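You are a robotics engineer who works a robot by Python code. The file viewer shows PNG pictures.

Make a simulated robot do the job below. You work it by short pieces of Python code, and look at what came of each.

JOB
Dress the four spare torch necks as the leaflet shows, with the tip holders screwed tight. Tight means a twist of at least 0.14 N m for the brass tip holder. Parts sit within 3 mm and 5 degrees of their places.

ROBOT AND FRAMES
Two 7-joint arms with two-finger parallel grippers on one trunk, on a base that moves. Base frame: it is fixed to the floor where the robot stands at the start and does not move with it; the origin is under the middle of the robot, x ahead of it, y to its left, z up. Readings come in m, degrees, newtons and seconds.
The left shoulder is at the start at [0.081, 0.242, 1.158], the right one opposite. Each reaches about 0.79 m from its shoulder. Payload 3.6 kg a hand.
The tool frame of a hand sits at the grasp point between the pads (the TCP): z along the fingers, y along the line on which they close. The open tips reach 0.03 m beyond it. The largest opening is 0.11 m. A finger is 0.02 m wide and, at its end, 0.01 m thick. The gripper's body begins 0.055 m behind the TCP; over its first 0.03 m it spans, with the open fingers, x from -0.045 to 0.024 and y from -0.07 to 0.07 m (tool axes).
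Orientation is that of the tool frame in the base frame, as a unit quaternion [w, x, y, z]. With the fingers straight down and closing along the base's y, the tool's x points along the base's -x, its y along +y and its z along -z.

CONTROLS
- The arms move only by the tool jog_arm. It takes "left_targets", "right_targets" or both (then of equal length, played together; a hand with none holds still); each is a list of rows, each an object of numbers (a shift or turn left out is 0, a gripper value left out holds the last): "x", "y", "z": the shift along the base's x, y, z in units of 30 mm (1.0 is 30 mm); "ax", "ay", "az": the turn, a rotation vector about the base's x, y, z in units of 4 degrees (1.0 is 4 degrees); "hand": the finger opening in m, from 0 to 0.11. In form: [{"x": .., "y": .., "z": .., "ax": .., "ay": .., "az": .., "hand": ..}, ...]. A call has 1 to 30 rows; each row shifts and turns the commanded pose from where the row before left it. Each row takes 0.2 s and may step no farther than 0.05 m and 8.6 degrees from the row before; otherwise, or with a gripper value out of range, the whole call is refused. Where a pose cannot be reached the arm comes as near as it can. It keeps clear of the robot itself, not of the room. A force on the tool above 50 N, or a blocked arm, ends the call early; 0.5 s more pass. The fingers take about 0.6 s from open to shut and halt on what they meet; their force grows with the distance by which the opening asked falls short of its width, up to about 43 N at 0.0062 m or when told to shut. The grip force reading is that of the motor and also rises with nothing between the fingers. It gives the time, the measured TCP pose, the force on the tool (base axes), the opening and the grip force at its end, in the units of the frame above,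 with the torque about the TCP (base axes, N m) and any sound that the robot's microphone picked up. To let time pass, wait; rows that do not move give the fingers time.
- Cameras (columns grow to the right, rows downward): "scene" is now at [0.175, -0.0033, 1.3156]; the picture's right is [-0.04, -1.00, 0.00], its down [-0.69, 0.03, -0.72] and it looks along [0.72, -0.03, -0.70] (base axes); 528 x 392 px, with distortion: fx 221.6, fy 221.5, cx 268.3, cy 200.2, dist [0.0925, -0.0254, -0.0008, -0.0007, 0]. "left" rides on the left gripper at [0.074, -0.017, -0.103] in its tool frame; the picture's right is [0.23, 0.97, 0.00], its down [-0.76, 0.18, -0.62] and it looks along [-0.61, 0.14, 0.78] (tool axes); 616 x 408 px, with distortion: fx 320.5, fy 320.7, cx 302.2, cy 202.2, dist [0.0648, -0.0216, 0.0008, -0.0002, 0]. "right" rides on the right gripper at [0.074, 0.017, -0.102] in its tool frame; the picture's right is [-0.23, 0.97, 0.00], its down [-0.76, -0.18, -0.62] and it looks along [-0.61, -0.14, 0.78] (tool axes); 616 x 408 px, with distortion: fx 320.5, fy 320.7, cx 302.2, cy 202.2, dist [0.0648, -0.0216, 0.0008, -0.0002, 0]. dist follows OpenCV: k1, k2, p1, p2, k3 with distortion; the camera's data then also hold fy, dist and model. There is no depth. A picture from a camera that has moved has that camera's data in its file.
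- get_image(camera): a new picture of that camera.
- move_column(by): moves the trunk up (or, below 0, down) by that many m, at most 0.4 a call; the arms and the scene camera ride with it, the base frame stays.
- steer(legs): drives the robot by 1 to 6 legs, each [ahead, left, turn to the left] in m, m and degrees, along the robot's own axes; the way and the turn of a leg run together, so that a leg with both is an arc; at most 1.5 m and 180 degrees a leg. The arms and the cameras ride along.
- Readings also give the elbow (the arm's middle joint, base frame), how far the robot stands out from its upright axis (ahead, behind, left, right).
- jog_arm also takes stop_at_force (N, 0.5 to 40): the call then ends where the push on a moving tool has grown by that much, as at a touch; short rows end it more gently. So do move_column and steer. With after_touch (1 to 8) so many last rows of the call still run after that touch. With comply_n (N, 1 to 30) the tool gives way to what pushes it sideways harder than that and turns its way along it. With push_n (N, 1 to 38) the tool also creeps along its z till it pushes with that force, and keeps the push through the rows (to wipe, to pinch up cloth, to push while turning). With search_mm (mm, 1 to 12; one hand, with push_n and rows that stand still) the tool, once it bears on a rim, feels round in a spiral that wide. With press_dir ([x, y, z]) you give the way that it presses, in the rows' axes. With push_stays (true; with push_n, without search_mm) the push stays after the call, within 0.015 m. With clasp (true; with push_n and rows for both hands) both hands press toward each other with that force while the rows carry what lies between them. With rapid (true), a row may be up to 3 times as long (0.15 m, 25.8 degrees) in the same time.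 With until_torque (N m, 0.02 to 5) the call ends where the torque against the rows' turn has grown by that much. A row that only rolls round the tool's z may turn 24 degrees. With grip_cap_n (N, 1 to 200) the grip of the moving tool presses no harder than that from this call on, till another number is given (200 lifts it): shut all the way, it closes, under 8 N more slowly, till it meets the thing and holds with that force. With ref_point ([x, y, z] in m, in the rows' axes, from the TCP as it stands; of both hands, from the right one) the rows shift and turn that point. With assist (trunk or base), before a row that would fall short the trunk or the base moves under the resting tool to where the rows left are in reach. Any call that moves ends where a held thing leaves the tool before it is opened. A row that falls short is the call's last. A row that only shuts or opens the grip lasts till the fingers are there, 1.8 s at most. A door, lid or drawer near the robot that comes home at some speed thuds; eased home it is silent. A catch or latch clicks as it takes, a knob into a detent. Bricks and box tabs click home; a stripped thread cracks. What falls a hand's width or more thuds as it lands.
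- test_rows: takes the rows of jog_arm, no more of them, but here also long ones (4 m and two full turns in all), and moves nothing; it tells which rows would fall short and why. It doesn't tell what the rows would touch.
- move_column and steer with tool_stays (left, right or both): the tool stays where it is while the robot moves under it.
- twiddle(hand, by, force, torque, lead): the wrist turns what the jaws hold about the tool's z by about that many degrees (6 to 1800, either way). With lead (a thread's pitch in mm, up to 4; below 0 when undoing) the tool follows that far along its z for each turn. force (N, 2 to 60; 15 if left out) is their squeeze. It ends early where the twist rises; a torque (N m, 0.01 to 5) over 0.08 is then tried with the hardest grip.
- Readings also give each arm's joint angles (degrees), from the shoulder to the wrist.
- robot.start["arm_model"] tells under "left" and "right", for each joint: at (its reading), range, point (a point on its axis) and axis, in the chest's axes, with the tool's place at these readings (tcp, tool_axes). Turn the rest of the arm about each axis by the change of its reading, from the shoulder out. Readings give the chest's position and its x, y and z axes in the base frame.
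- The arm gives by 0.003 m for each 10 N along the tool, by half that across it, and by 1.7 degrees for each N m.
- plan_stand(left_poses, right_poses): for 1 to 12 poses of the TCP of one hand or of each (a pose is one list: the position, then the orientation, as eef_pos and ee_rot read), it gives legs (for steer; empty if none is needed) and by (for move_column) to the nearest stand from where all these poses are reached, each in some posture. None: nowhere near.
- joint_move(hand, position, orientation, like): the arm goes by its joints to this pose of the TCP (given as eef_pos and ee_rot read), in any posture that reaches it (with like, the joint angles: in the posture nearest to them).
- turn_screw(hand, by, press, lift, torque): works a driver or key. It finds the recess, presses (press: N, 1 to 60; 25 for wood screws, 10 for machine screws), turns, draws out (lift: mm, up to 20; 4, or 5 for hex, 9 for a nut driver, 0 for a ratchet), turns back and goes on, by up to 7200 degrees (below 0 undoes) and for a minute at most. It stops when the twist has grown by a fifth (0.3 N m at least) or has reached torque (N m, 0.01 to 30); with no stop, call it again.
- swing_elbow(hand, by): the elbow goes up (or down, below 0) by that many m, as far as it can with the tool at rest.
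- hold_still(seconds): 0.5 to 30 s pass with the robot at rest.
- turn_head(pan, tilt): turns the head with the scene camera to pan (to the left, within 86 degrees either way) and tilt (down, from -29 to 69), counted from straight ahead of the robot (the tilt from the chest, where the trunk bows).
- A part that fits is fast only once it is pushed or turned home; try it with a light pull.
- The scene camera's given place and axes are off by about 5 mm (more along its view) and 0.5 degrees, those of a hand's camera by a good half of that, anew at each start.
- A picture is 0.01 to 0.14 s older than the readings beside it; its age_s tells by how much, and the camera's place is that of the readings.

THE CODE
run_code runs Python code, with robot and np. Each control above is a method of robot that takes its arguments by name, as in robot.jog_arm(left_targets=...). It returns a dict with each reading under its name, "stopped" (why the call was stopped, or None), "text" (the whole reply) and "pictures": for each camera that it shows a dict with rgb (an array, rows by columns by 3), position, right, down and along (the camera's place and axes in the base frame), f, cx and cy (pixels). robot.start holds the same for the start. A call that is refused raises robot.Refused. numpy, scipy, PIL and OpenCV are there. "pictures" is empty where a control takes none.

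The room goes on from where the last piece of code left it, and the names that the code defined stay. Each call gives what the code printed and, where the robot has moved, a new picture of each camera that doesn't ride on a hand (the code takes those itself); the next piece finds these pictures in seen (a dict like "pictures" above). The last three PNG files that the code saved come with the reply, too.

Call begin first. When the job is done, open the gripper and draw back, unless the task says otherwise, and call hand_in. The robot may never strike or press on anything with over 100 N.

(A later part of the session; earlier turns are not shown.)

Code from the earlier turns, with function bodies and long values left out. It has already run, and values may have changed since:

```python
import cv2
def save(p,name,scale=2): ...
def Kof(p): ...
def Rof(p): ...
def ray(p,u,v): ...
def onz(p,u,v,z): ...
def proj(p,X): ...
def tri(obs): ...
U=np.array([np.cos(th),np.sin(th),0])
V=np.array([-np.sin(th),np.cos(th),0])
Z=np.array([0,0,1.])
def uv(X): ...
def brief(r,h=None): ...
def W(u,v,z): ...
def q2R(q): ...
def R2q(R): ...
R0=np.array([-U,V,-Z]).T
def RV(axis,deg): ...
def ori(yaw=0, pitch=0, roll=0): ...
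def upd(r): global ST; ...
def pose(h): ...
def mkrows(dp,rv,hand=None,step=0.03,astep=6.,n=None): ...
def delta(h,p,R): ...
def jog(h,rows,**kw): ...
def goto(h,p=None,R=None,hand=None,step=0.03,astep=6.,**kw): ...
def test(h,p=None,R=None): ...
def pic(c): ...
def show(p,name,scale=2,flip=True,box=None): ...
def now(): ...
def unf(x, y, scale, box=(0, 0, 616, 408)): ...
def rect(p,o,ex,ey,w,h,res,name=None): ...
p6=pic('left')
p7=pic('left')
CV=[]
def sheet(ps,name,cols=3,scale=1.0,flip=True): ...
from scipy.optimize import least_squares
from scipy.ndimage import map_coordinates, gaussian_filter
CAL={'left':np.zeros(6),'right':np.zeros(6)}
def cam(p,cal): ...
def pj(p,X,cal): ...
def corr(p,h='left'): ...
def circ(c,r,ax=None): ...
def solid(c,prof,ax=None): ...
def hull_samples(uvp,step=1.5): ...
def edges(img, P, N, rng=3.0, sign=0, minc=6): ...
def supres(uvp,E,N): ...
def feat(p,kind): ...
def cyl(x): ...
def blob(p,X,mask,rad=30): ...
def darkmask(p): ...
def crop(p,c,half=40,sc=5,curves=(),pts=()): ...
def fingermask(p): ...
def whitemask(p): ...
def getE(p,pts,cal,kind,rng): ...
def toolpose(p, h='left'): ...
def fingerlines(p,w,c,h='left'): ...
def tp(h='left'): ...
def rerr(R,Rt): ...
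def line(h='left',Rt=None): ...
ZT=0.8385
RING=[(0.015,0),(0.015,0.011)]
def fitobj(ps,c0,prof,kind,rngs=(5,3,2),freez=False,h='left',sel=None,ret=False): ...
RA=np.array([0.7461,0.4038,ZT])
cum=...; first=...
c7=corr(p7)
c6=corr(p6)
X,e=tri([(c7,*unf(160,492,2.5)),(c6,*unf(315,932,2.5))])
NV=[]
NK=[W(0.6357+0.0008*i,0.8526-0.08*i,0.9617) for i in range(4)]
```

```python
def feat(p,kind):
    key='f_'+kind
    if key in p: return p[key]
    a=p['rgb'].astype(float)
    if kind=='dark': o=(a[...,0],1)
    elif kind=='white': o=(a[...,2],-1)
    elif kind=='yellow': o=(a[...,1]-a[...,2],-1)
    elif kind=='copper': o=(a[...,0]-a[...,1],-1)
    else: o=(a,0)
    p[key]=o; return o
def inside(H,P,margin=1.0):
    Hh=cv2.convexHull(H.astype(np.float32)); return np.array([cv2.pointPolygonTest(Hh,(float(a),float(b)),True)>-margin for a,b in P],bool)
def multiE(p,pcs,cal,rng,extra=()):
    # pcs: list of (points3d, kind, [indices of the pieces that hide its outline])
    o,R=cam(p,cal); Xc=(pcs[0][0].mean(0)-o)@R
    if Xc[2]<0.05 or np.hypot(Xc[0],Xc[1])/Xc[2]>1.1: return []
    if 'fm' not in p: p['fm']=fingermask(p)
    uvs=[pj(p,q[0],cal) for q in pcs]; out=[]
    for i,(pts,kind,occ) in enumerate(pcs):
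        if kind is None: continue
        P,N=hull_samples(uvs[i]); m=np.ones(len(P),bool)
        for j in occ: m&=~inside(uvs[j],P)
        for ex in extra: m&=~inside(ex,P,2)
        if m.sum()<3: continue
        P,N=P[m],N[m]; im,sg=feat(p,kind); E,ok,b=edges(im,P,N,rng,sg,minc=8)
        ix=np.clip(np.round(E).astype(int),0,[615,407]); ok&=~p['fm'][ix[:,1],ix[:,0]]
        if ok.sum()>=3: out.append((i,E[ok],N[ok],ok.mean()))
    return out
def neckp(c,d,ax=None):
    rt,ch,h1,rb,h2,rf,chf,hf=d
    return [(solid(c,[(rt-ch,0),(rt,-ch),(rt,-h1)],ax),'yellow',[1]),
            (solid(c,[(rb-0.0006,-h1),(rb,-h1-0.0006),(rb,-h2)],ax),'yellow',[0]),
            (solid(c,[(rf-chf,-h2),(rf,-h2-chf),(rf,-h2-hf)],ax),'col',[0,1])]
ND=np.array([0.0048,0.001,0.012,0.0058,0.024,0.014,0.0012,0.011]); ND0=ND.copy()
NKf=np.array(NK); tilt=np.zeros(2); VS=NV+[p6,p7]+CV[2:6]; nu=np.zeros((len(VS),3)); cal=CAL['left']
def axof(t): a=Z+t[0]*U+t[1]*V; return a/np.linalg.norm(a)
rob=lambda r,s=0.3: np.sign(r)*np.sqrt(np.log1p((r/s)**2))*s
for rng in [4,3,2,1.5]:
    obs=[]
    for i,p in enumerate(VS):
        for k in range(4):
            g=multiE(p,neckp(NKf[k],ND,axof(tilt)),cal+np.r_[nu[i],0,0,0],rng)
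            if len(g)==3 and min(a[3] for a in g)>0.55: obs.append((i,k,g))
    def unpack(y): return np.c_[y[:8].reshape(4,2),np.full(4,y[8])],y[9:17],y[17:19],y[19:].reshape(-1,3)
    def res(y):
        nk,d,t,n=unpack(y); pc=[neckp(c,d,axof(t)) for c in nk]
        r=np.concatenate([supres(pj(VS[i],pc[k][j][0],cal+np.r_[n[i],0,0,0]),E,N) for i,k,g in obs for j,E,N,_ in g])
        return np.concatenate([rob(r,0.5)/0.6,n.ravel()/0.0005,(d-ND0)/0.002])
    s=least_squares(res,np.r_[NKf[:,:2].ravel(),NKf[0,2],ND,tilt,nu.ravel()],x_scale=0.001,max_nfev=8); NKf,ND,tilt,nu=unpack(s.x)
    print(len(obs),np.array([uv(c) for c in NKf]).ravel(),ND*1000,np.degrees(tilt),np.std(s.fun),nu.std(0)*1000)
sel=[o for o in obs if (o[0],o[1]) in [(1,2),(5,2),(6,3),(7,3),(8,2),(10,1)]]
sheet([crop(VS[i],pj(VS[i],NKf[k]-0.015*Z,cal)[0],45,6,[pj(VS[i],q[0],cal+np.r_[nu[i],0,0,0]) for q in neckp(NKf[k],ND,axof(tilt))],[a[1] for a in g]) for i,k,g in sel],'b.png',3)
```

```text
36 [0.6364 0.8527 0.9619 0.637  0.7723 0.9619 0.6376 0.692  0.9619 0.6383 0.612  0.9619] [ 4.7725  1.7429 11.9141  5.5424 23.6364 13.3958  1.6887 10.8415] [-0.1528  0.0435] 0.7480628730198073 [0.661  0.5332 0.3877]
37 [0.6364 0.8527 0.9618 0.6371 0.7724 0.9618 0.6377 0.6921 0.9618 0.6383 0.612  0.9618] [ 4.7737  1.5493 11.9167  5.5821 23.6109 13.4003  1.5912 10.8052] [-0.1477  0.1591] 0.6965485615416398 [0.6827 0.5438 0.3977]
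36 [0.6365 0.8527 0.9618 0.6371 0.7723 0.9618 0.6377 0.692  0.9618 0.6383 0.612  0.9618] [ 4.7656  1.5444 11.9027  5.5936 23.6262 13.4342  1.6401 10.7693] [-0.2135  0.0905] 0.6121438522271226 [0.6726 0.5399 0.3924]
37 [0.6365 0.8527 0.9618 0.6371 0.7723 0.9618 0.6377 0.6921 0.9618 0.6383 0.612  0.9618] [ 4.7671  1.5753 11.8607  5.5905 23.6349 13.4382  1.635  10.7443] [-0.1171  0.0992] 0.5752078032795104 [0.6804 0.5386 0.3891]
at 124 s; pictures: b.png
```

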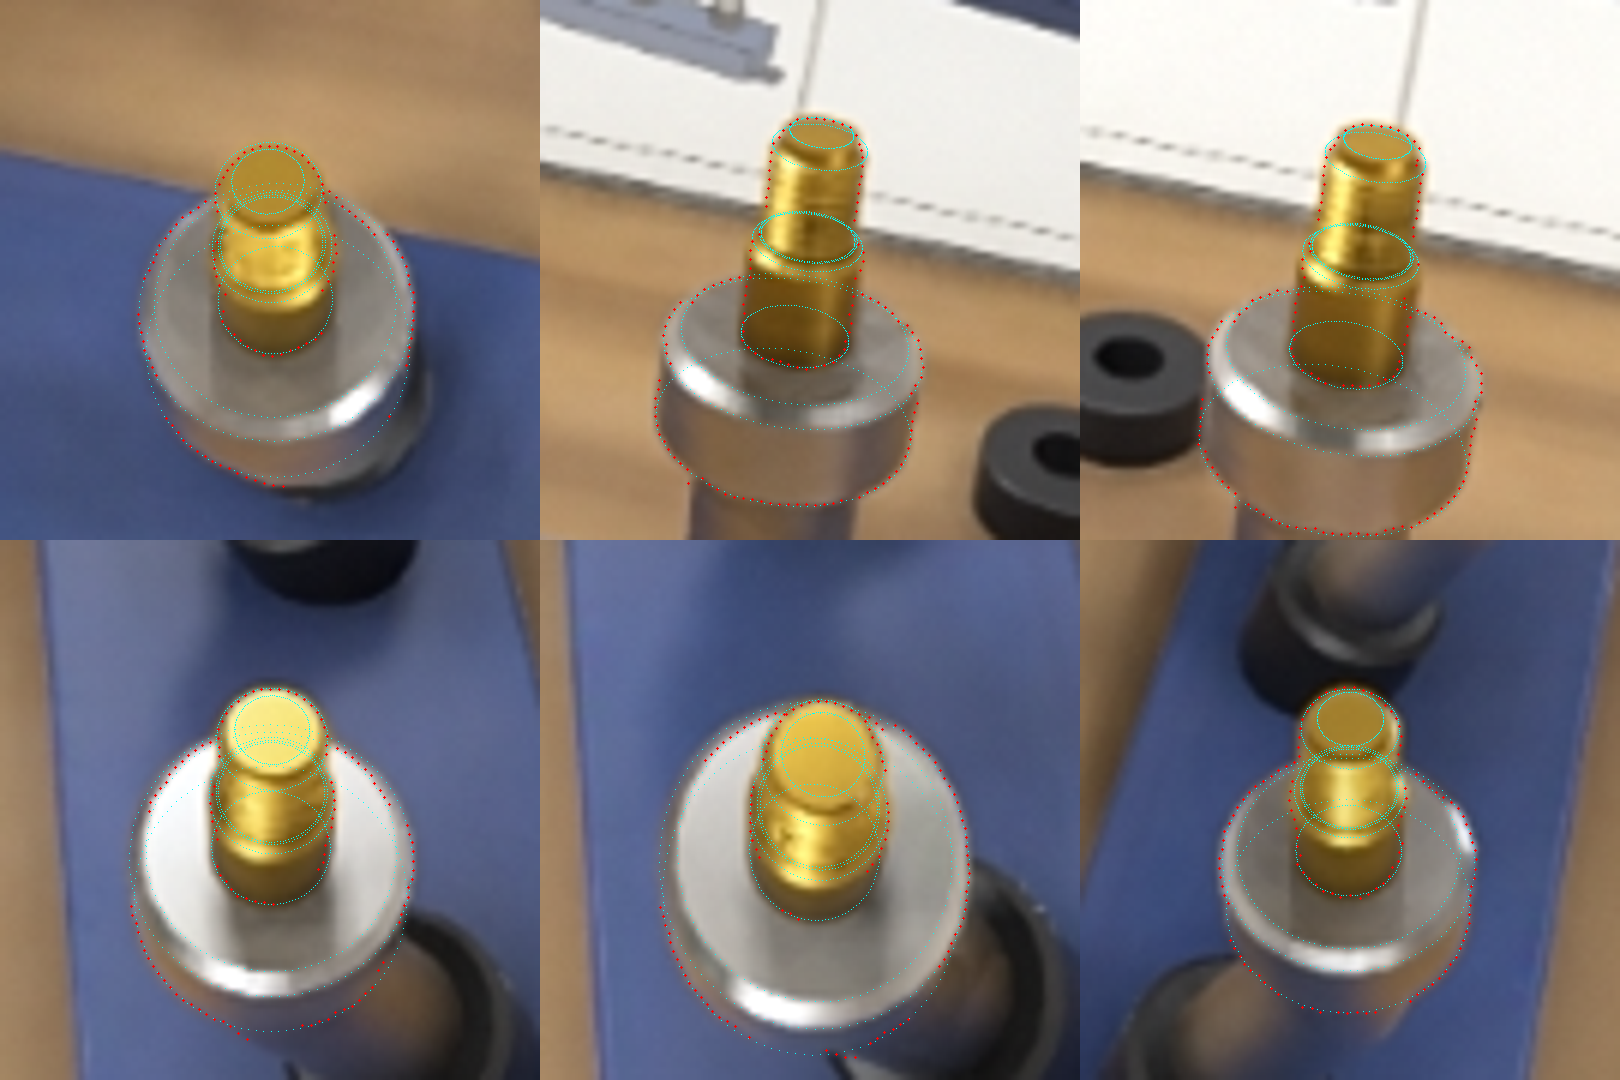

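```python
def grip(h,w,**kw): return jog(h,[dict(hand=float(w))],**kw)
def shift(h,d,R=None,hand=None,step=0.03,astep=6.,still=0,**kw):
    dp,rv=delta(h,None,R); rows=mkrows(np.array(d),rv,hand,step,astep)+[dict(x=0.)]*still
    return jog(h,rows,**kw)
def look(h='left'):
    t,R,p=tp(h); p['t']=t; p['R']=R; p['dz']=(t[2]-pose(h)[0][2])/2; p['h']=h
    return p
def travel(h,p,R,hand=None,zs=1.04):
    a=pose(h)[0]
    if a[2]<zs-0.005: 
        r=goto(h,np.r_[a[:2],zs],None)
        if r['stopped']: brief(r,h); raise RuntimeError('stopped')
    r=goto(h,np.r_[p[:2],max(zs,p[2])],R,hand=hand,step=0.04,astep=8)
    if r['stopped'] or 'reach' in r['text']: brief(r,h); raise RuntimeError('travel')
    if p[2]<zs-0.001:
        r=goto(h,p,R)
        if r['stopped'] or 'reach' in r['text']: brief(r,h); raise RuntimeError('travel2')
    return r
def findobj(p,c0,prof,kind,h='left',span=0.012):
    # coarse search of the outline score over the plane, then a fine fit
    im,sg=feat(p,kind); im=cv2.GaussianBlur(im.astype(np.float32),(0,0),1.0); cal=CAL[h]
    if im.ndim==2: im=im[...,None]
    P,N=hull_samples(pj(p,solid(c0,prof),cal),2.); cm=np.array(c0)+Z*prof[-1][1]/2; b=pj(p,cm,cal)[0]
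    g=np.arange(-span,span+1e-6,0.0007); D=np.array([[a,b_,0] for a in g for b_ in g]); S_=pj(p,cm+D,cal)-b
    def smp(Q): return np.stack([map_coordinates(im[...,k],[Q[...,1],Q[...,0]],order=1,mode='nearest') for k in range(im.shape[2])],-1)
    Q=P[None]+S_[:,None]; d=smp(Q+1.5*N)-smp(Q-1.5*N); d=np.linalg.norm(d,axis=-1) if sg==0 else sg*d[...,0]
    sc=np.clip(d,-30,30).mean(1); return np.array(c0)+D[np.argmax(sc)]
def locate(p,c0,prof,kind,span=0.012):
    h=p['h']; c=np.array(c0,float); c[2]=c0[2]+p['dz']
    c=findobj(p,c,prof,kind,h,span); c,e,obs=fitobj(p,c,prof,kind,(2.5,2),h=h,ret=True)
    p['vis']=crop(p,pj(p,c+Z*prof[-1][1]/2,CAL[h])[0],60,4,[pj(p,solid(c,prof),CAL[h])],[obs[0][1]])
    return c,e
def over(h,c0,prof,kind,ztcp,R,hand,tol=0.0008,n=3,span=0.012):
    # centre the TCP over the thing; returns the thing's place
    c=np.array(c0,float); 
    for i in range(n+1):
        p=look(h); c1,e=locate(p,c,prof,kind,span if i==0 else 0.004); d=c1-p['t']; d[2]=ztcp-(p['t'][2]-p['dz']); c[:2]=c1[:2]
        print('  off',(uv(d)*1000).round(1),'res',round(e,2),'tilt',rerr(p['R'],R).round(2))
        if (np.hypot(*d[:2])<tol and abs(d[2])<0.0012) or i==n: break
        r=shift(h,d,R if np.linalg.norm(rerr(p['R'],R))>0.4 else None,hand,stop_at_force=6)
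        if r['stopped']: brief(r,h); raise RuntimeError('touch')
    return c,p
travel('left',RA+Z*0.065,ori(),hand=0.05)
c,p=over('left',RA,RING,'dark',ZT+0.05,ori(),0.05)
sheet([p['vis']],'a.png',1)
```

```text
off [ -2.3   1.  -14. ] res 0.15 tilt [-0.06  0.1  -0.38]
  off [ 0.8  0.2 -0.3] res 0.11 tilt [ 0.01  0.14 -0.26]
  off [ 0.2 -0.9  0. ] res 0.18 tilt [-0.03  0.08 -0.28]
  off [-0.  -0.  -0.5] res 0.07 tilt [-0.14  0.14 -0.21]
at 131 s; pictures: scene, a.png
```

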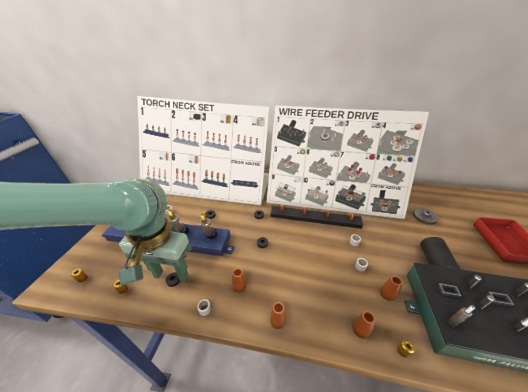

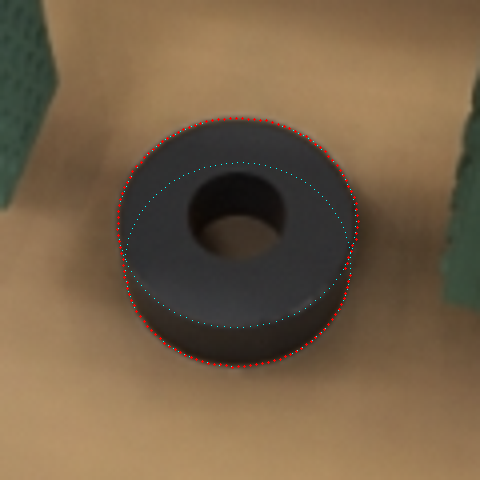

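```python
r=shift('left',-0.0175*Z,stop_at_force=5); brief(r,'left')
p=look(); c1,e=locate(p,c,RING,'dark',0.003); print(uv(c1-p['t'])*1000,e); v1=p['vis']
r=grip('left',0.0,grip_cap_n=15); brief(r,'left')
p=look(); c1,e=locate(p,c,RING,'dark',0.003); print(uv(c1-p['t'])*1000,e); v2=p['vis']; zg=p['t'][2]-p['dz']
r=shift('left',0.03*Z,step=0.015); brief(r,'left')
def held(p,c_tool,prof,kind,free=(0,1,2),rngs=(3,2,1.5),sel=None):
    # fit a held part (upright when the tool is upright) in the tool frame
    h=p['h']; t,R=p['t'],p['R']; c=np.array(c_tool,float); cal=CAL[h]; free=list(free)
    mk=lambda c:solid(t+R@c,prof,-R[:,2])
    for rng in rngs:
        E,N,_=getE(p,mk(c),cal,kind,rng)
        if sel is not None: m=sel(p,E,N); E,N=E[m],N[m]
        def res(y):
            cc=c.copy(); cc[free]=y; return supres(pj(p,mk(cc),cal),E,N)
        s=least_squares(res,c[free],loss='cauchy',f_scale=0.4,x_scale=0.001); c[free]=s.x
    p['vis']=crop(p,pj(p,mk(c).mean(0),cal)[0],60,4,[pj(p,mk(c),cal)],[E]); return c,np.median(np.abs(s.fun))
p=look(); print(zg-ZT); print(held(p,[0,0,zg-ZT],RING,'dark')); print(held(p,[0,0,zg-ZT],RING,'dark',(0,1)))
sheet([v1,v2,p['vis']],'a.png',3)
```

```text
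t=132.2 stop=None
 left: pos=[0.7444 0.4045 0.8728] q=[ 0.     0.199  0.98  -0.001] F=[0.5 0.6 0.4] T=[ 0.02  0.04 -0.01] w=0.0503 gf=0.1 J=[99.5, 61.5, -109.0, 119.6, 105.7, -87.3, 84.4]
 left joints allow a turn about the tool's z of: [260.0, -90.0]
[  0.7979  -0.3516 -33.6512] 0.12339835066870819
t=134.1 stop=None
 left: pos=[0.7441 0.4047 0.8726] q=[-0.002  0.199  0.98  -0.001] F=[0.5 0.8 1.7] T=[ 0.01  0.   -0.01] w=0.0295 gf=12.7 J=[99.4, 61.5, -108.9, 119.5, 105.8, -87.4, 84.4]
 left joints allow a turn about the tool's z of: [260.0, -90.0]
[  0.7715  -0.0913 -33.7688] 0.18086524466300258
t=134.9 stop=None
 left: pos=[0.7457 0.403  0.9008] q=[-0.001  0.199  0.98  -0.001] F=[0.3 0.5 0.2] T=[ 0.05  0.   -0.05] w=0.0294 gf=11.8 J=[103.4, 62.3, -107.9, 121.3, 111.1, -91.5, 85.9]
 left joints allow a turn about the tool's z of: [260.0, -90.0]
0.03376882458293784
(array([-0.0005, -0.0002,  0.033 ]), np.float64(0.07301318563035153))
(array([-0.0009, -0.0001,  0.0338]), np.float64(0.17282665867487879))
at 135 s; pictures: scene, a.png
```

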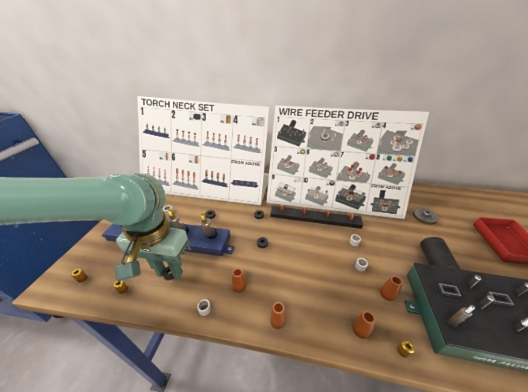

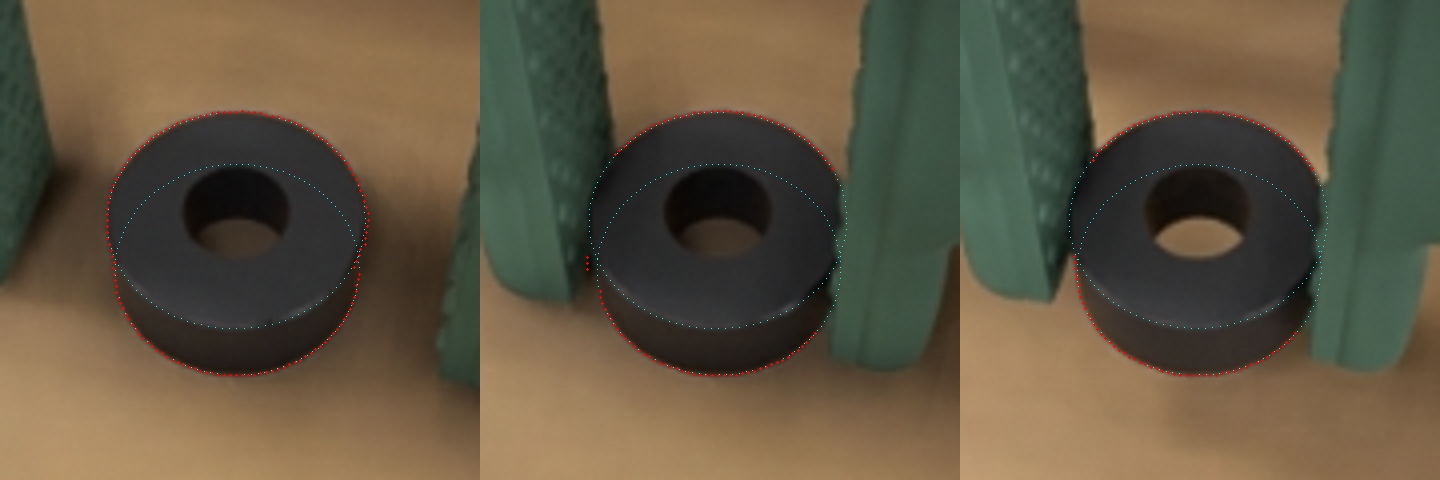

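```python
HELD=dict(c=np.array([-0.0006,-0.0001,0.0332]),prof=RING)
def heldpts(p): return solid(p['t']+p['R']@HELD['c'],HELD['prof'],-p['R'][:,2])
def fitneck(p,k,pcsf,rngs=(4,2.5,1.5),zsig=0.0005):
    h=p['h']; cal=CAL[h]; c=NKf[k]+Z*p['dz']; z0=c[2]
    ex=[pj(p,heldpts(p),cal)] if HELD else []
    for rng in rngs:
        g=multiE(p,pcsf(c),cal,rng,ex)
        def res(y):
            pc=pcsf(y); r=np.concatenate([supres(pj(p,pc[j][0],cal),E,N) for j,E,N,_ in g]); return np.r_[rob(r,0.5)/0.8,(y[2]-z0)/zsig]
        s=least_squares(res,c,x_scale=0.001); c=s.x
    p['vis']=crop(p,pj(p,c-0.008*Z,cal)[0],60,4,[pj(p,q[0],cal) for q in pcsf(c)]+ex,[a[1] for a in g])
    return c,np.median(np.abs(s.fun))*0.8,sum(len(a[1]) for a in g)
bare=lambda c:neckp(c,ND)
def relneck(k,pcsf,h='left',**kw):
    p=look(h); c,e,n=fitneck(p,k,pcsf,**kw); b=p['t']+p['R']@(HELD['c'] if HELD else np.array([0,0,0.03]))
    d=c-b; print('  neck-part',(uv(d)*1000).round(2),'res',round(e,2),n,'tilt',rerr(p['R'],R0)[:2].round(2),'map',(uv(c-NKf[k])*1000).round(1)); return d,p
def align(k,pcsf,gap,R,h='left',tol=0.0005,n=4,**kw):
    # gap: height of the held part's foot over the stud top
    for i in range(n+1):
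        d,p=relneck(k,pcsf,h,**kw); m=d+gap*Z
        if (np.hypot(*m[:2])<tol and abs(m[2])<0.0015) or i==n: break
        if abs(m[2])<0.0015: m[2]=0
        r=shift(h,m,R if np.linalg.norm(rerr(p['R'],R)[:2])>0.4 else None,stop_at_force=5)
        if r['stopped']: brief(r,h); raise RuntimeError('touch')
    return d,p
k=2
travel('left',NKf[k]+Z*(0.033+0.03),ori())
d,p=relneck(k,bare); v1=p['vis']
d,p=align(k,bare,0.004,ori()); sheet([v1,p['vis']],'a.png',2)
```

```text
neck-part [ -3.12  -0.83 -30.25] res 0.17 114 tilt [-0.08  0.28] map [-0.5 -1.3 -0. ]
  neck-part [ -3.12  -0.83 -30.26] res 0.17 113 tilt [-0.08  0.28] map [-0.5 -1.3 -0. ]
  neck-part [ 0.04  0.38 -5.25] res 0.14 59 tilt [-0.07  0.21] map [-0.9 -0.1 -0.3]
at 140 s; pictures: scene, a.png
```

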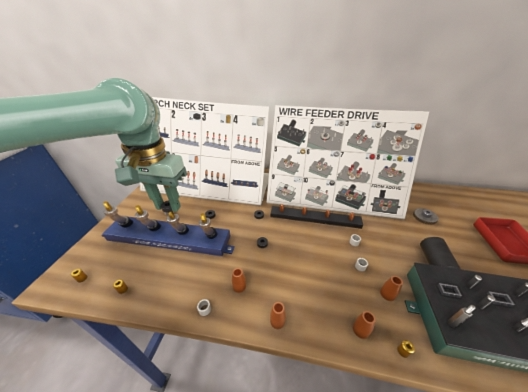

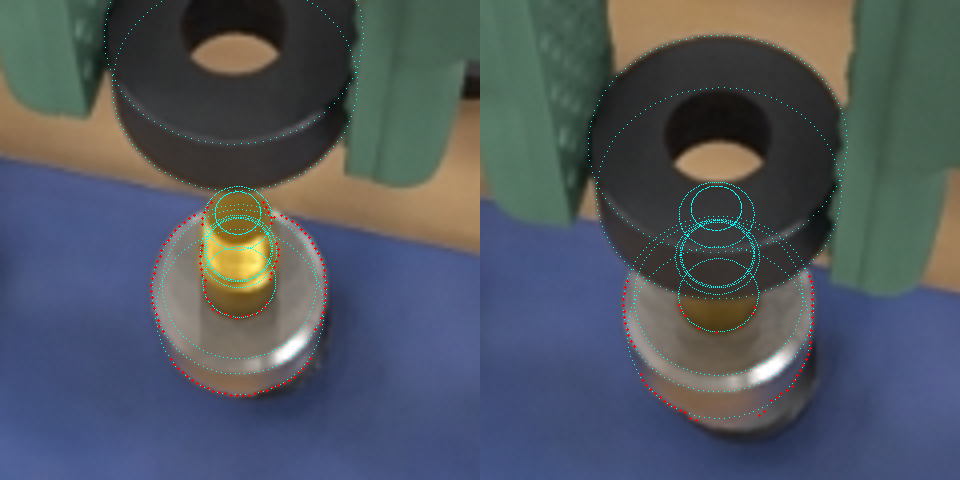

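```python
def Fuv(r,h='left'):
    return uv(np.array(r.get(h+'_mean force',r[h+'_contact_force']))).round(1)
def down(dz,f=4,h='left',step=0.003,lat=None,**kw):
    d=-dz*Z+(0 if lat is None else lat)
    r=jog(h,mkrows(d,np.zeros(3),None,step)+[dict(x=0.)]*3,stop_at_force=f,**kw)
    print('  down',round(dz*1000,1),'stop:',r['stopped'],'F',Fuv(r,h),'z',r[h+'_eef_pos'][2],'w',r[h+'_grip_width'],[l for l in r['text'].split('\n') if 'sound' in l or 'heard' in l or 'micro' in l]); return r
r=down(0.014); d,p=relneck(k,bare); v1=p['vis']
r=down(0.008,lat=d*[1,1,0]); d,p=relneck(k,bare); v2=p['vis']
sheet([v1,v2],'a.png',2)
```

```text
down 14.0 stop: None F [ 0.3 -0.1 -0.2] z 0.9871 w 0.0294 []
  neck-part [0.6  0.25 8.16] res 0.18 44 tilt [-0.06  0.12] map [-0.8  0.7 -0.5]
  down 8.0 stop: None F [2.2 0.1 0.4] z 0.9786 w 0.0294 []
  neck-part [-0.31 -0.33 16.56] res 0.2 40 tilt [-0.06  0.13] map [-1.  -0.4 -0.3]
at 143 s; pictures: scene, a.png
```

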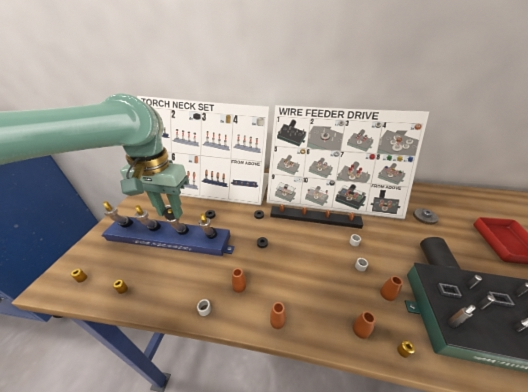

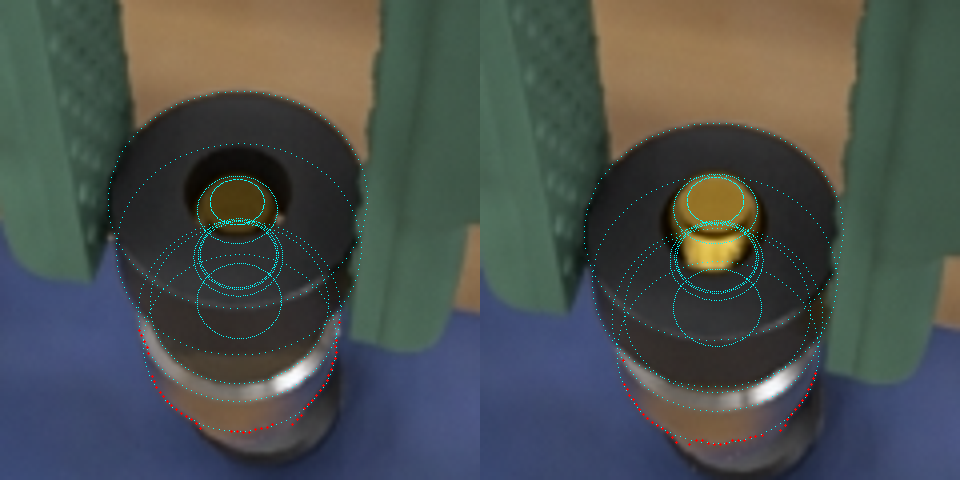

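```python
r=down(0.010,f=5,step=0.0015); d,p=relneck(k,bare); v1=p['vis']; print(r['text'])
print(held(p,HELD['c'],RING,'dark',sel=lambda p,E,N:N[:,1]>-0.2))
sheet([v1,p['vis']],'a.png',2)
```

```text
down 10.0 stop: stopped in row 9 (left hand): the force on the tool changed by as much as was asked; the commanded pose now lies on the row's line, as far along as the tool got F [ 0.2 -0.7  6. ] z 0.9713 w 0.0294 []
  neck-part [-0.14  0.24 23.28] res 0.09 36 tilt [0.03 0.11] map [0.  0.3 0.4]
clock: 145.2
left_eef_pos: [0.8542, 0.3939, 0.9713]
left_ee_rot: [-0.001, 0.197, 0.98, 0.001]
left_contact_force: [-0.8, 1.0, 2.3]
left_mean force: [-0.05, -0.77, 6.01]
left_ft_torque: [-0.01, 0.01, -0.01]
left_grip_width: 0.0294
left_grasp_force: 12.1
left_joint angles: [109.4, 53.8, -102.7, 95.4, 126.9, -102.0, 71.8]
left_elbow: [0.6957, 0.6351, 1.1877]
right_eef_pos: [0.4745, -0.1649, 1.1514]
right_ee_rot: [-0.001, 0.192, 0.981, -0.003]
right_contact_force: [-0.4, -0.2, -0.1]
right_mean force: [0.48, -0.64, 0.65]
right_ft_torque: [0.02, -0.02, 0.0]
right_grip_width: 0.1099
right_grasp_force: 0.1
right_joint angles: [127.1, 71.6, -85.0, 116.0, -129.5, 150.1, 167.5]
right_elbow: [0.2307, -0.2601, 1.2181]
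left joints allow a turn about the tool's z of: [280.0, -120.0]
trunk travel left (down, up): [-0.275, 0.488]
robot x, y, heading: [0.2522, 0.3021, -22.0]
stands out: [0.577, 0.291, 0.548, 0.596]
chest position: [0.3109, 0.2794, 1.162]
chest axes: [[0.9124, -0.372, -0.1709], [0.3776, 0.926, 0.0001], [0.1582, -0.0646, 0.9853]]
head pan, tilt: [10.0, 39.9]
stopped in row 9 (left hand): the force on the tool changed by as much as was asked; the commanded pose now lies on the row's line, as far along as the tool got
(array([-0.001 , -0.    ,  0.0338]), np.float64(0.06967171956882368))
at 145 s; pictures: scene, a.png
```

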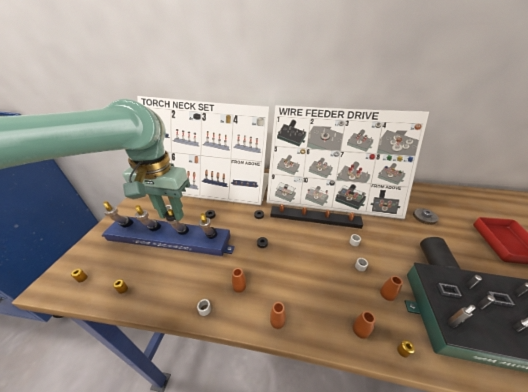

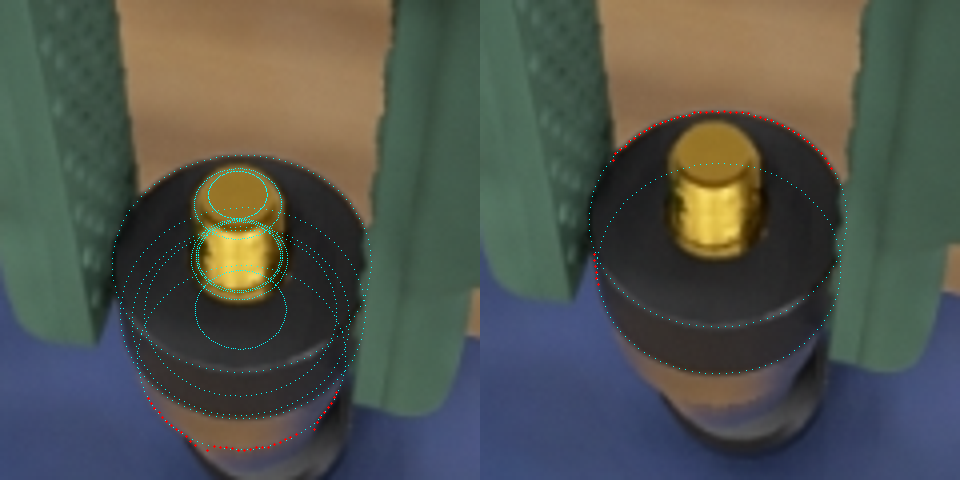

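```python
def release(w,up=0.04,h='left'):
    global HELD
    r=grip(h,w); HELD={}
    r=shift(h,up*Z,step=0.015,stop_at_force=8)
    if r['stopped']: brief(r,h); raise RuntimeError('touch on release')
def pick(c0,prof,kind,tipz,R,wopen,cap,h='left',clear=0.008,span=0.012,zs=1.04,lift=0.03):
    # c0: foot of the thing; tipz: height of the fingertips over its foot when gripping
    global HELD
    HELD={}; H=prof[-1][1]; c0=np.array(c0,float)
    travel(h,c0+Z*(H+0.03+clear+0.012),R,hand=wopen,zs=zs)
    c,p=over(h,c0,prof,kind,c0[2]+H+0.03+clear,R,wopen,tol=0.0012,span=span); v0=p['vis']
    c1,e=locate(p,c,prof,kind,0.002)
    if e>0.45: sheet([v0],'a.png',1); raise RuntimeError('bad fit')
    d=c1-p['t']; d[2]=c0[2]+tipz+0.03-(p['t'][2]-p['dz'])
    r=shift(h,d,step=0.01,stop_at_force=5)
    if r['stopped']: brief(r,h); raise RuntimeError('touch')
    p=look(h); c1,e=locate(p,c,prof,kind,0.003); print('  at grip',(uv(c1-p['t'])*1000).round(1),round(e,2))
    d=(c1-p['t'])*[1,1,0]
    if np.linalg.norm(d)>0.0013:
        shift(h,d); p=look(h); c1,e=locate(p,c,prof,kind,0.003); print('  at grip',(uv(c1-p['t'])*1000).round(1),round(e,2))
    ct=p['R'].T@(c1-p['t']); ct[1]=0
    r=grip(h,0.0,grip_cap_n=cap); print('  grip w',r[h+'_grip_width'],'f',r[h+'_grasp_force'],'F',Fuv(r,h))
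    r=shift(h,lift*Z,step=0.015,stop_at_force=10)
    if r['stopped']: brief(r,h); raise RuntimeError('lift')
    p=look(h); cf,e=held(p,ct,prof,kind); cz,e2=held(p,[cf[0],cf[1],(cf[2]+ct[2])/2],prof,kind,(0,1))
    print('  held',(ct*1000).round(1),(cf*1000).round(1),round(e,2),(cz*1000).round(1),round(e2,2),'w',r[h+'_grip_width'])
    HELD=dict(c=cz,prof=prof); return [v0,p['vis']]
release(0.045)
v=pick([0.807,0.1829,ZT],RING,'dark',0.003,ori(),0.05,15); sheet(v,'a.png',2)
```

```text
off [ -2.7  -0.1 -11. ] res 0.12 tilt [ 0.01  0.16 -0.04]
  off [ 0.4 -0.3 -1.1] res 0.09 tilt [-0.04  0.16 -0.15]
  at grip [ -0.5   1.  -33.6] 0.09
  grip w 0.0288 f 11.8 F [-0.2  0.   0.3]
  held [ 0.4  0.  33.6] [ 0.7 -0.2 33.9] 0.07 [ 0.8 -0.2 33.8] 0.08 w 0.0288
at 158 s; pictures: scene, a.png
```

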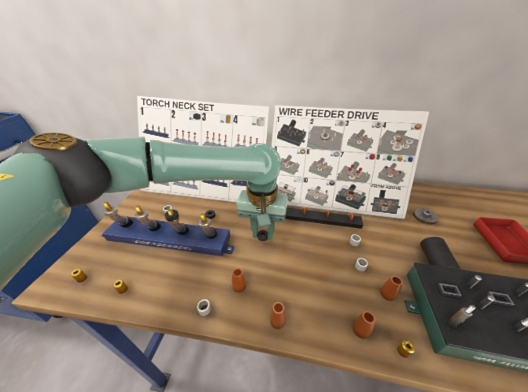

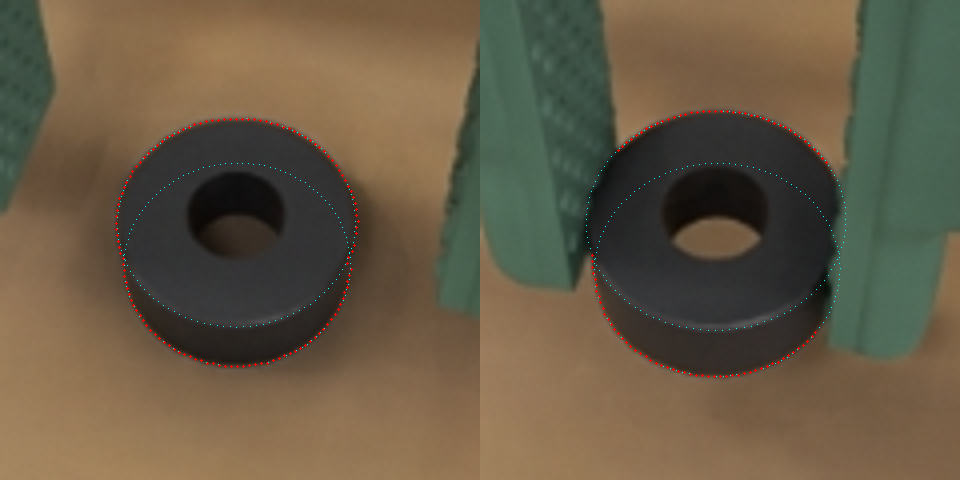

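```python
def putring(k):
    travel('left',NKf[k]+Z*(0.033+0.03),ori())
    d,p=align(k,bare,0.004,ori(),tol=0.0007); v0=p['vis']
    r=down(-d[2]+0.008); d,p=relneck(k,bare)
    if r['stopped']: sheet([v0,p['vis']],'a.png',2); raise RuntimeError('early touch')
    r=down(0.008,lat=d*[1,1,0]*0.8,f=5); d,p=relneck(k,bare)
    if r['stopped']: sheet([v0,p['vis']],'a.png',2); raise RuntimeError('early touch')
    r=down(0.0236-d[2]+0.003,f=5,step=0.0015); d,p=relneck(k,bare)
    if abs(d[2]-0.0236)>0.0012 or not r['stopped']: sheet([v0,p['vis']],'a.png',2); raise RuntimeError('depth')
    release(0.045); return [v0,p['vis']]
v=putring(0); 
r=goto('left',W(0.70,0.58,1.05),ori(),hand=0.09); p=look(); show(p,'b.png',2)
sheet(v,'a.png',2)
```

```text
neck-part [  2.9   -0.73 -29.92] res 0.16 83 tilt [0.07 0.17] map [-0.1 -0.4 -0.2]
  neck-part [-0.05  0.72 -3.46] res 0.11 49 tilt [-0.03  0.03] map [-0.4 -0.8  0.8]
  neck-part [-0.44  0.68 -3.89] res 0.13 48 tilt [-0.03  0.03] map [-0.4 -0.9  0.8]
  neck-part [-0.87 -0.21 -3.46] res 0.13 53 tilt [0.15 0.11] map [-0.6  0.7  0.6]
  neck-part [-0.51 -0.05 -3.77] res 0.15 50 tilt [0.16 0.12] map [-0.6  0.7  0.6]
  down 11.8 stop: None F [-0.1  0.  -0.2] z 0.9871 w 0.0288 []
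  neck-part [-0.47 -0.87  8.52] res 0.14 42 tilt [0.16 0.08] map [ 0.4  0.3 -0.1]
  down 8.0 stop: None F [-0.2 -0.2 -0.4] z 0.9802 w 0.0288 []
  neck-part [-1.04 -1.2  15.7 ] res 0.5 27 tilt [0.04 0.07] map [-0.7 -1.7 -0.3]
  down 10.9 stop: stopped in row 9 (left hand): the force on the tool changed by as much as was asked; the commanded pose now lies on the row's line, as far along as the tool got F [-0.5 -0.5  1.7] z 0.9727 w 0.0288 []
  neck-part [-0.22  0.   22.75] res 0.13 36 tilt [-0.01  0.03] map [-0.1 -0.8  0.1]
at 176 s; pictures: scene, b.png, a.png
```

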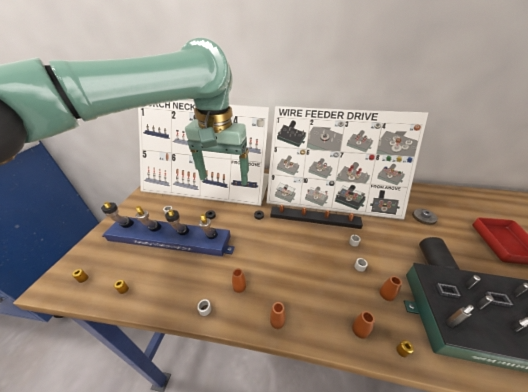

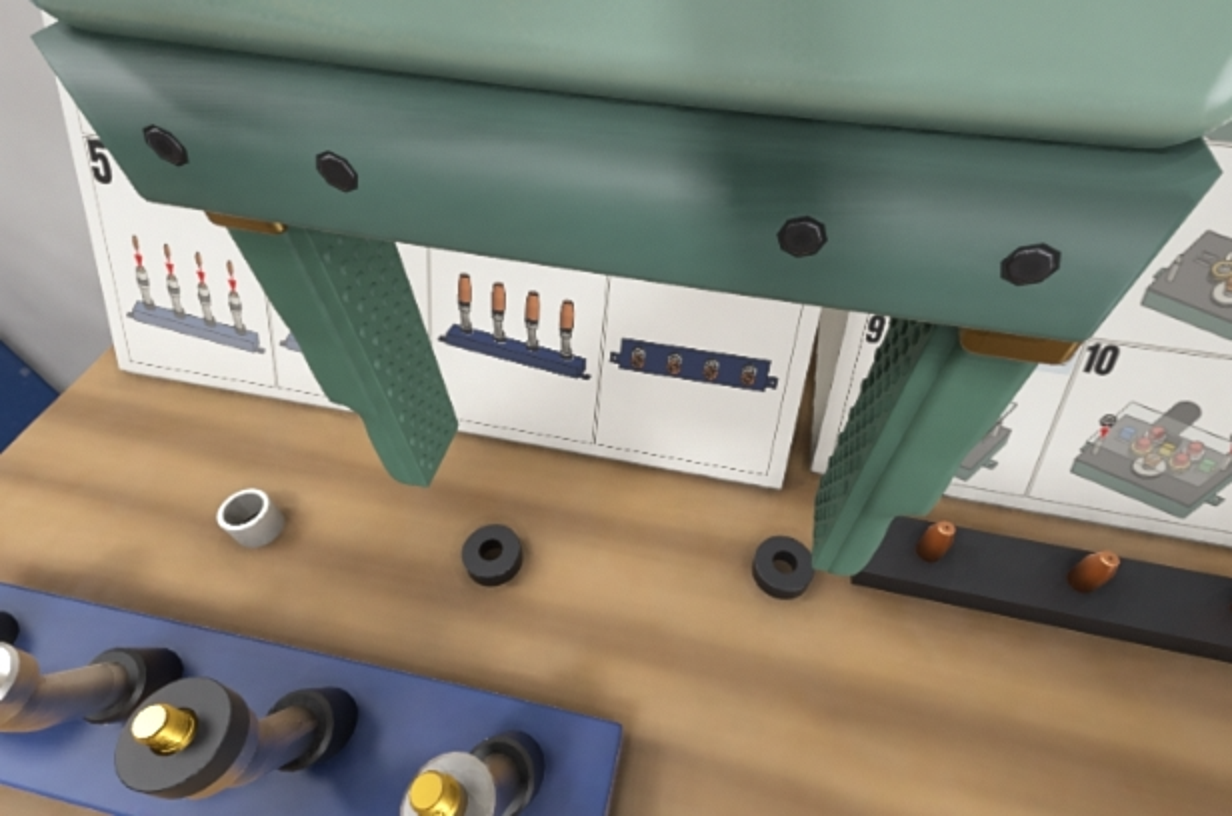

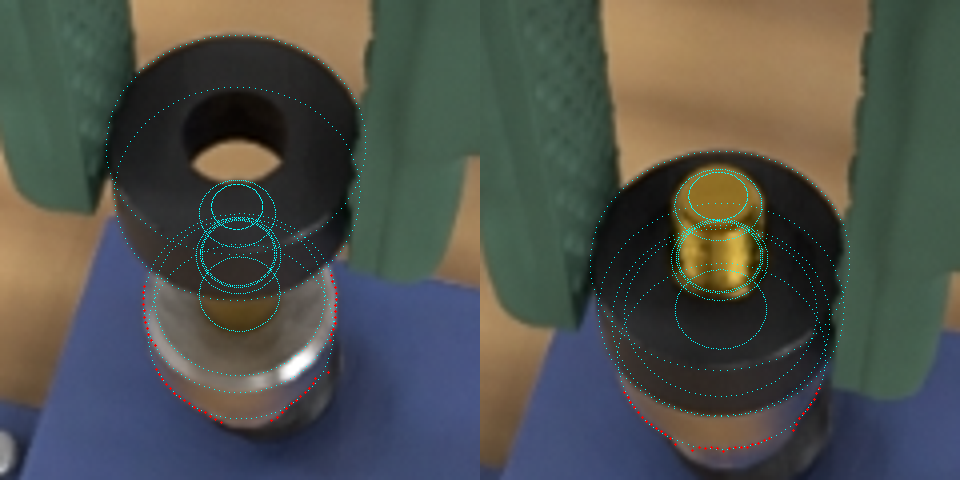

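```python
pc_=corr(p)
RC=onz(pc_,*unf(783,563,2),ZT+0.011)-0.011*Z; RD=onz(pc_,*unf(491,549,2),ZT+0.011)-0.011*Z
WHITE=[(0.0122,0),(0.0122,0.0193)]
WD=onz(pc_,*unf(244,510,2),ZT+0.0193)-0.0193*Z
print(uv(RC),uv(RD),uv(WD))
for px in [(853,582),(893,519),(780,488)]: print(uv(onz(pc_,*unf(*px,2),ZT)),uv(onz(pc_,*unf(*px,2),ZT+0.012)))
print(test('left',RC+Z*0.035,ori(-30)))
print(test('left',RD+Z*0.2,ori(-100)))
print(test('left',RD+Z*0.035,ori(-100)))
print(test('left',RD+Z*0.035,ori(-175)))
```

```text
[0.7807 0.5114 0.8385] [0.7545 0.6587 0.8385] [0.7442 0.7883 0.8385]
[0.7842 0.4746 0.8385] [0.778  0.4776 0.8505]
[0.8264 0.454  0.8385] [0.8186 0.4578 0.8505]
[0.8323 0.5151 0.8385] [0.8243 0.5166 0.8505]
every row is in reach
every row is in reach
every row is in reach
every row is in reach
at 176 s; pictures: scene
```

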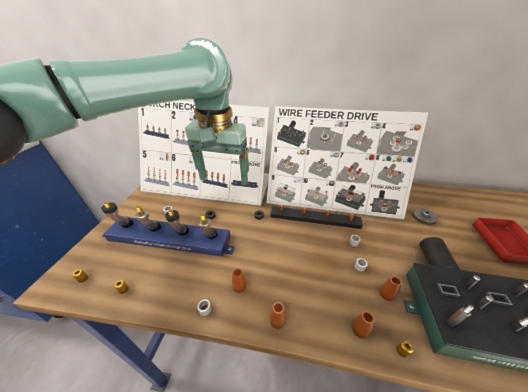

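```python
v=pick(RC,RING,'dark',0.003,ori(-25),0.044,15)
v+=putring(3); sheet(v,'a.png',4,0.8)
```

```text
off [-0.8 -0.7 -9.5] res 0.15 tilt [0.15 0.02 0.29]
  off [ 0.2 -0.3 -0.8] res 0.14 tilt [ 0.32 -0.    0.39]
  at grip [  0.    1.6 -33. ] 0.11
  at grip [  0.3  -1.5 -32.4] 0.15
  grip w 0.028 f 12.6 F [ 0.  -0.   0.1]
  held [-0.9  0.  32.4] [-1.  -0.2 33. ] 0.09 [-0.8 -0.3 32.7] 0.12 w 0.028
  neck-part [ -0.09   1.89 -31.33] res 0.15 96 tilt [-0.05  0.22] map [ 0.6  0.4 -0.3]
  neck-part [-0.02 -2.37 -3.42] res 0.11 49 tilt [-0.07  0.36] map [-1.   0.2 -0.2]
  neck-part [-0.18  0.72 -3.41] res 0.15 54 tilt [0.04 0.26] map [-0.3  0.6  0.1]
  neck-part [ 0.34 -0.2  -3.78] res 0.12 52 tilt [-0.08  0.25] map [ 0.2 -0.5 -0. ]
  down 11.8 stop: None F [ 0.   0.  -0.5] z 0.9863 w 0.028 []
  neck-part [0.55 0.77 7.51] res 0.12 46 tilt [-0.06  0.3 ] map [ 0.2 -0.7  0.6]
  down 8.0 stop: None F [ 1.3 -0.   0.1] z 0.9782 w 0.028 []
  neck-part [ 0.19 -0.07 16.33] res 0.1 38 tilt [-0.07  0.2 ] map [-1.   0.3 -0.1]
  down 10.3 stop: stopped in row 8 (left hand): the force on the tool changed by as much as was asked; the commanded pose now lies on the row's line, as far along as the tool got F [ 0.7 -0.3  1.3] z 0.9708 w 0.028 []
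  neck-part [-0.13  0.26 23.68] res 0.06 34 tilt [-0.    0.07] map [-0.1 -0.6  0. ]
at 199 s; pictures: scene, a.png
```

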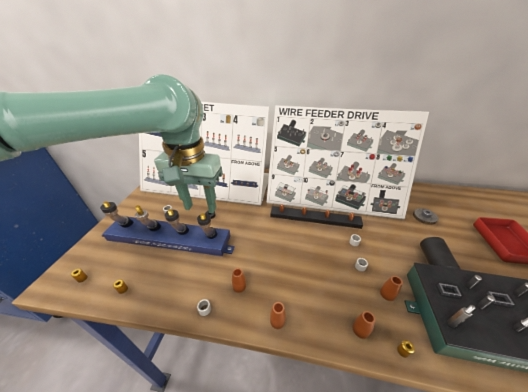

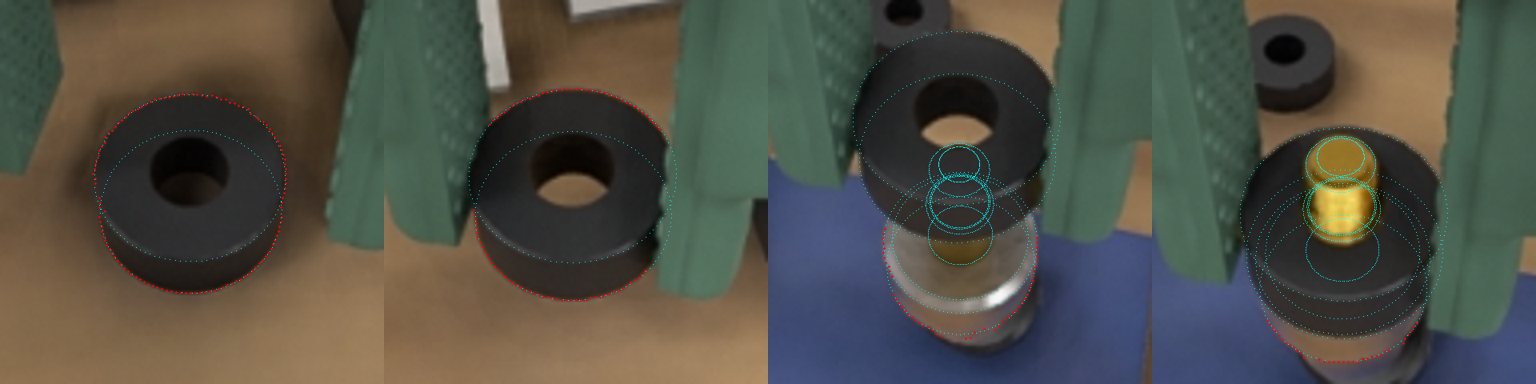

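```python
v=pick(RD,RING,'dark',0.003,ori(-90),0.046,15)
v+=putring(1); sheet(v,'a.png',4,0.8)
r=goto('left',W(0.56,0.74,1.04),ori(0,20),hand=0.11); p=look(); show(p,'b.png',2)
```

```text
off [ -0.6  -0.4 -12.6] res 0.08 tilt [-0.05 -0.31  0.09]
  off [0.3 0.6 0.1] res 0.07 tilt [-0.07 -0.28  0.04]
  at grip [ -0.1   0.1 -32.1] 0.23
  grip w 0.0283 f 12.6 F [ 0.  -0.1  0. ]
  held [ 0.2  0.  32.1] [-0.8 -0.1 32.7] 0.07 [-0.6 -0.2 32.4] 0.1 w 0.0283
  neck-part [ -1.28   0.14 -29.75] res 0.2 108 tilt [0.29 0.36] map [-0.4 -0.2 -0.5]
  neck-part [-0.49 -0.37 -4.41] res 0.09 50 tilt [-0.31 -0.21] map [-0.5 -1.2  0. ]
  down 12.4 stop: None F [-0.2  0.1 -0.2] z 0.9863 w 0.0283 []
  neck-part [-0.37  0.15  7.82] res 0.12 44 tilt [-0.23 -0.24] map [-0.4  0.2  0. ]
  down 8.0 stop: None F [-0.2 -0.4  0.3] z 0.9793 w 0.0283 []
  neck-part [ 0.13 -0.19 15.12] res 0.14 40 tilt [-0.21 -0.2 ] map [ 0.6 -0.8 -0.3]
  down 11.5 stop: stopped in row 9 (left hand): the force on the tool changed by as much as was asked; the commanded pose now lies on the row's line, as far along as the tool got F [ 0.6 -0.4  2.4] z 0.9705 w 0.0282 []
  neck-part [-0.14  0.12 23.8 ] res 0.13 37 tilt [-0.13 -0.26] map [-0.7 -0.5 -0.1]
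at 225 s; pictures: scene, a.png, b.png
```

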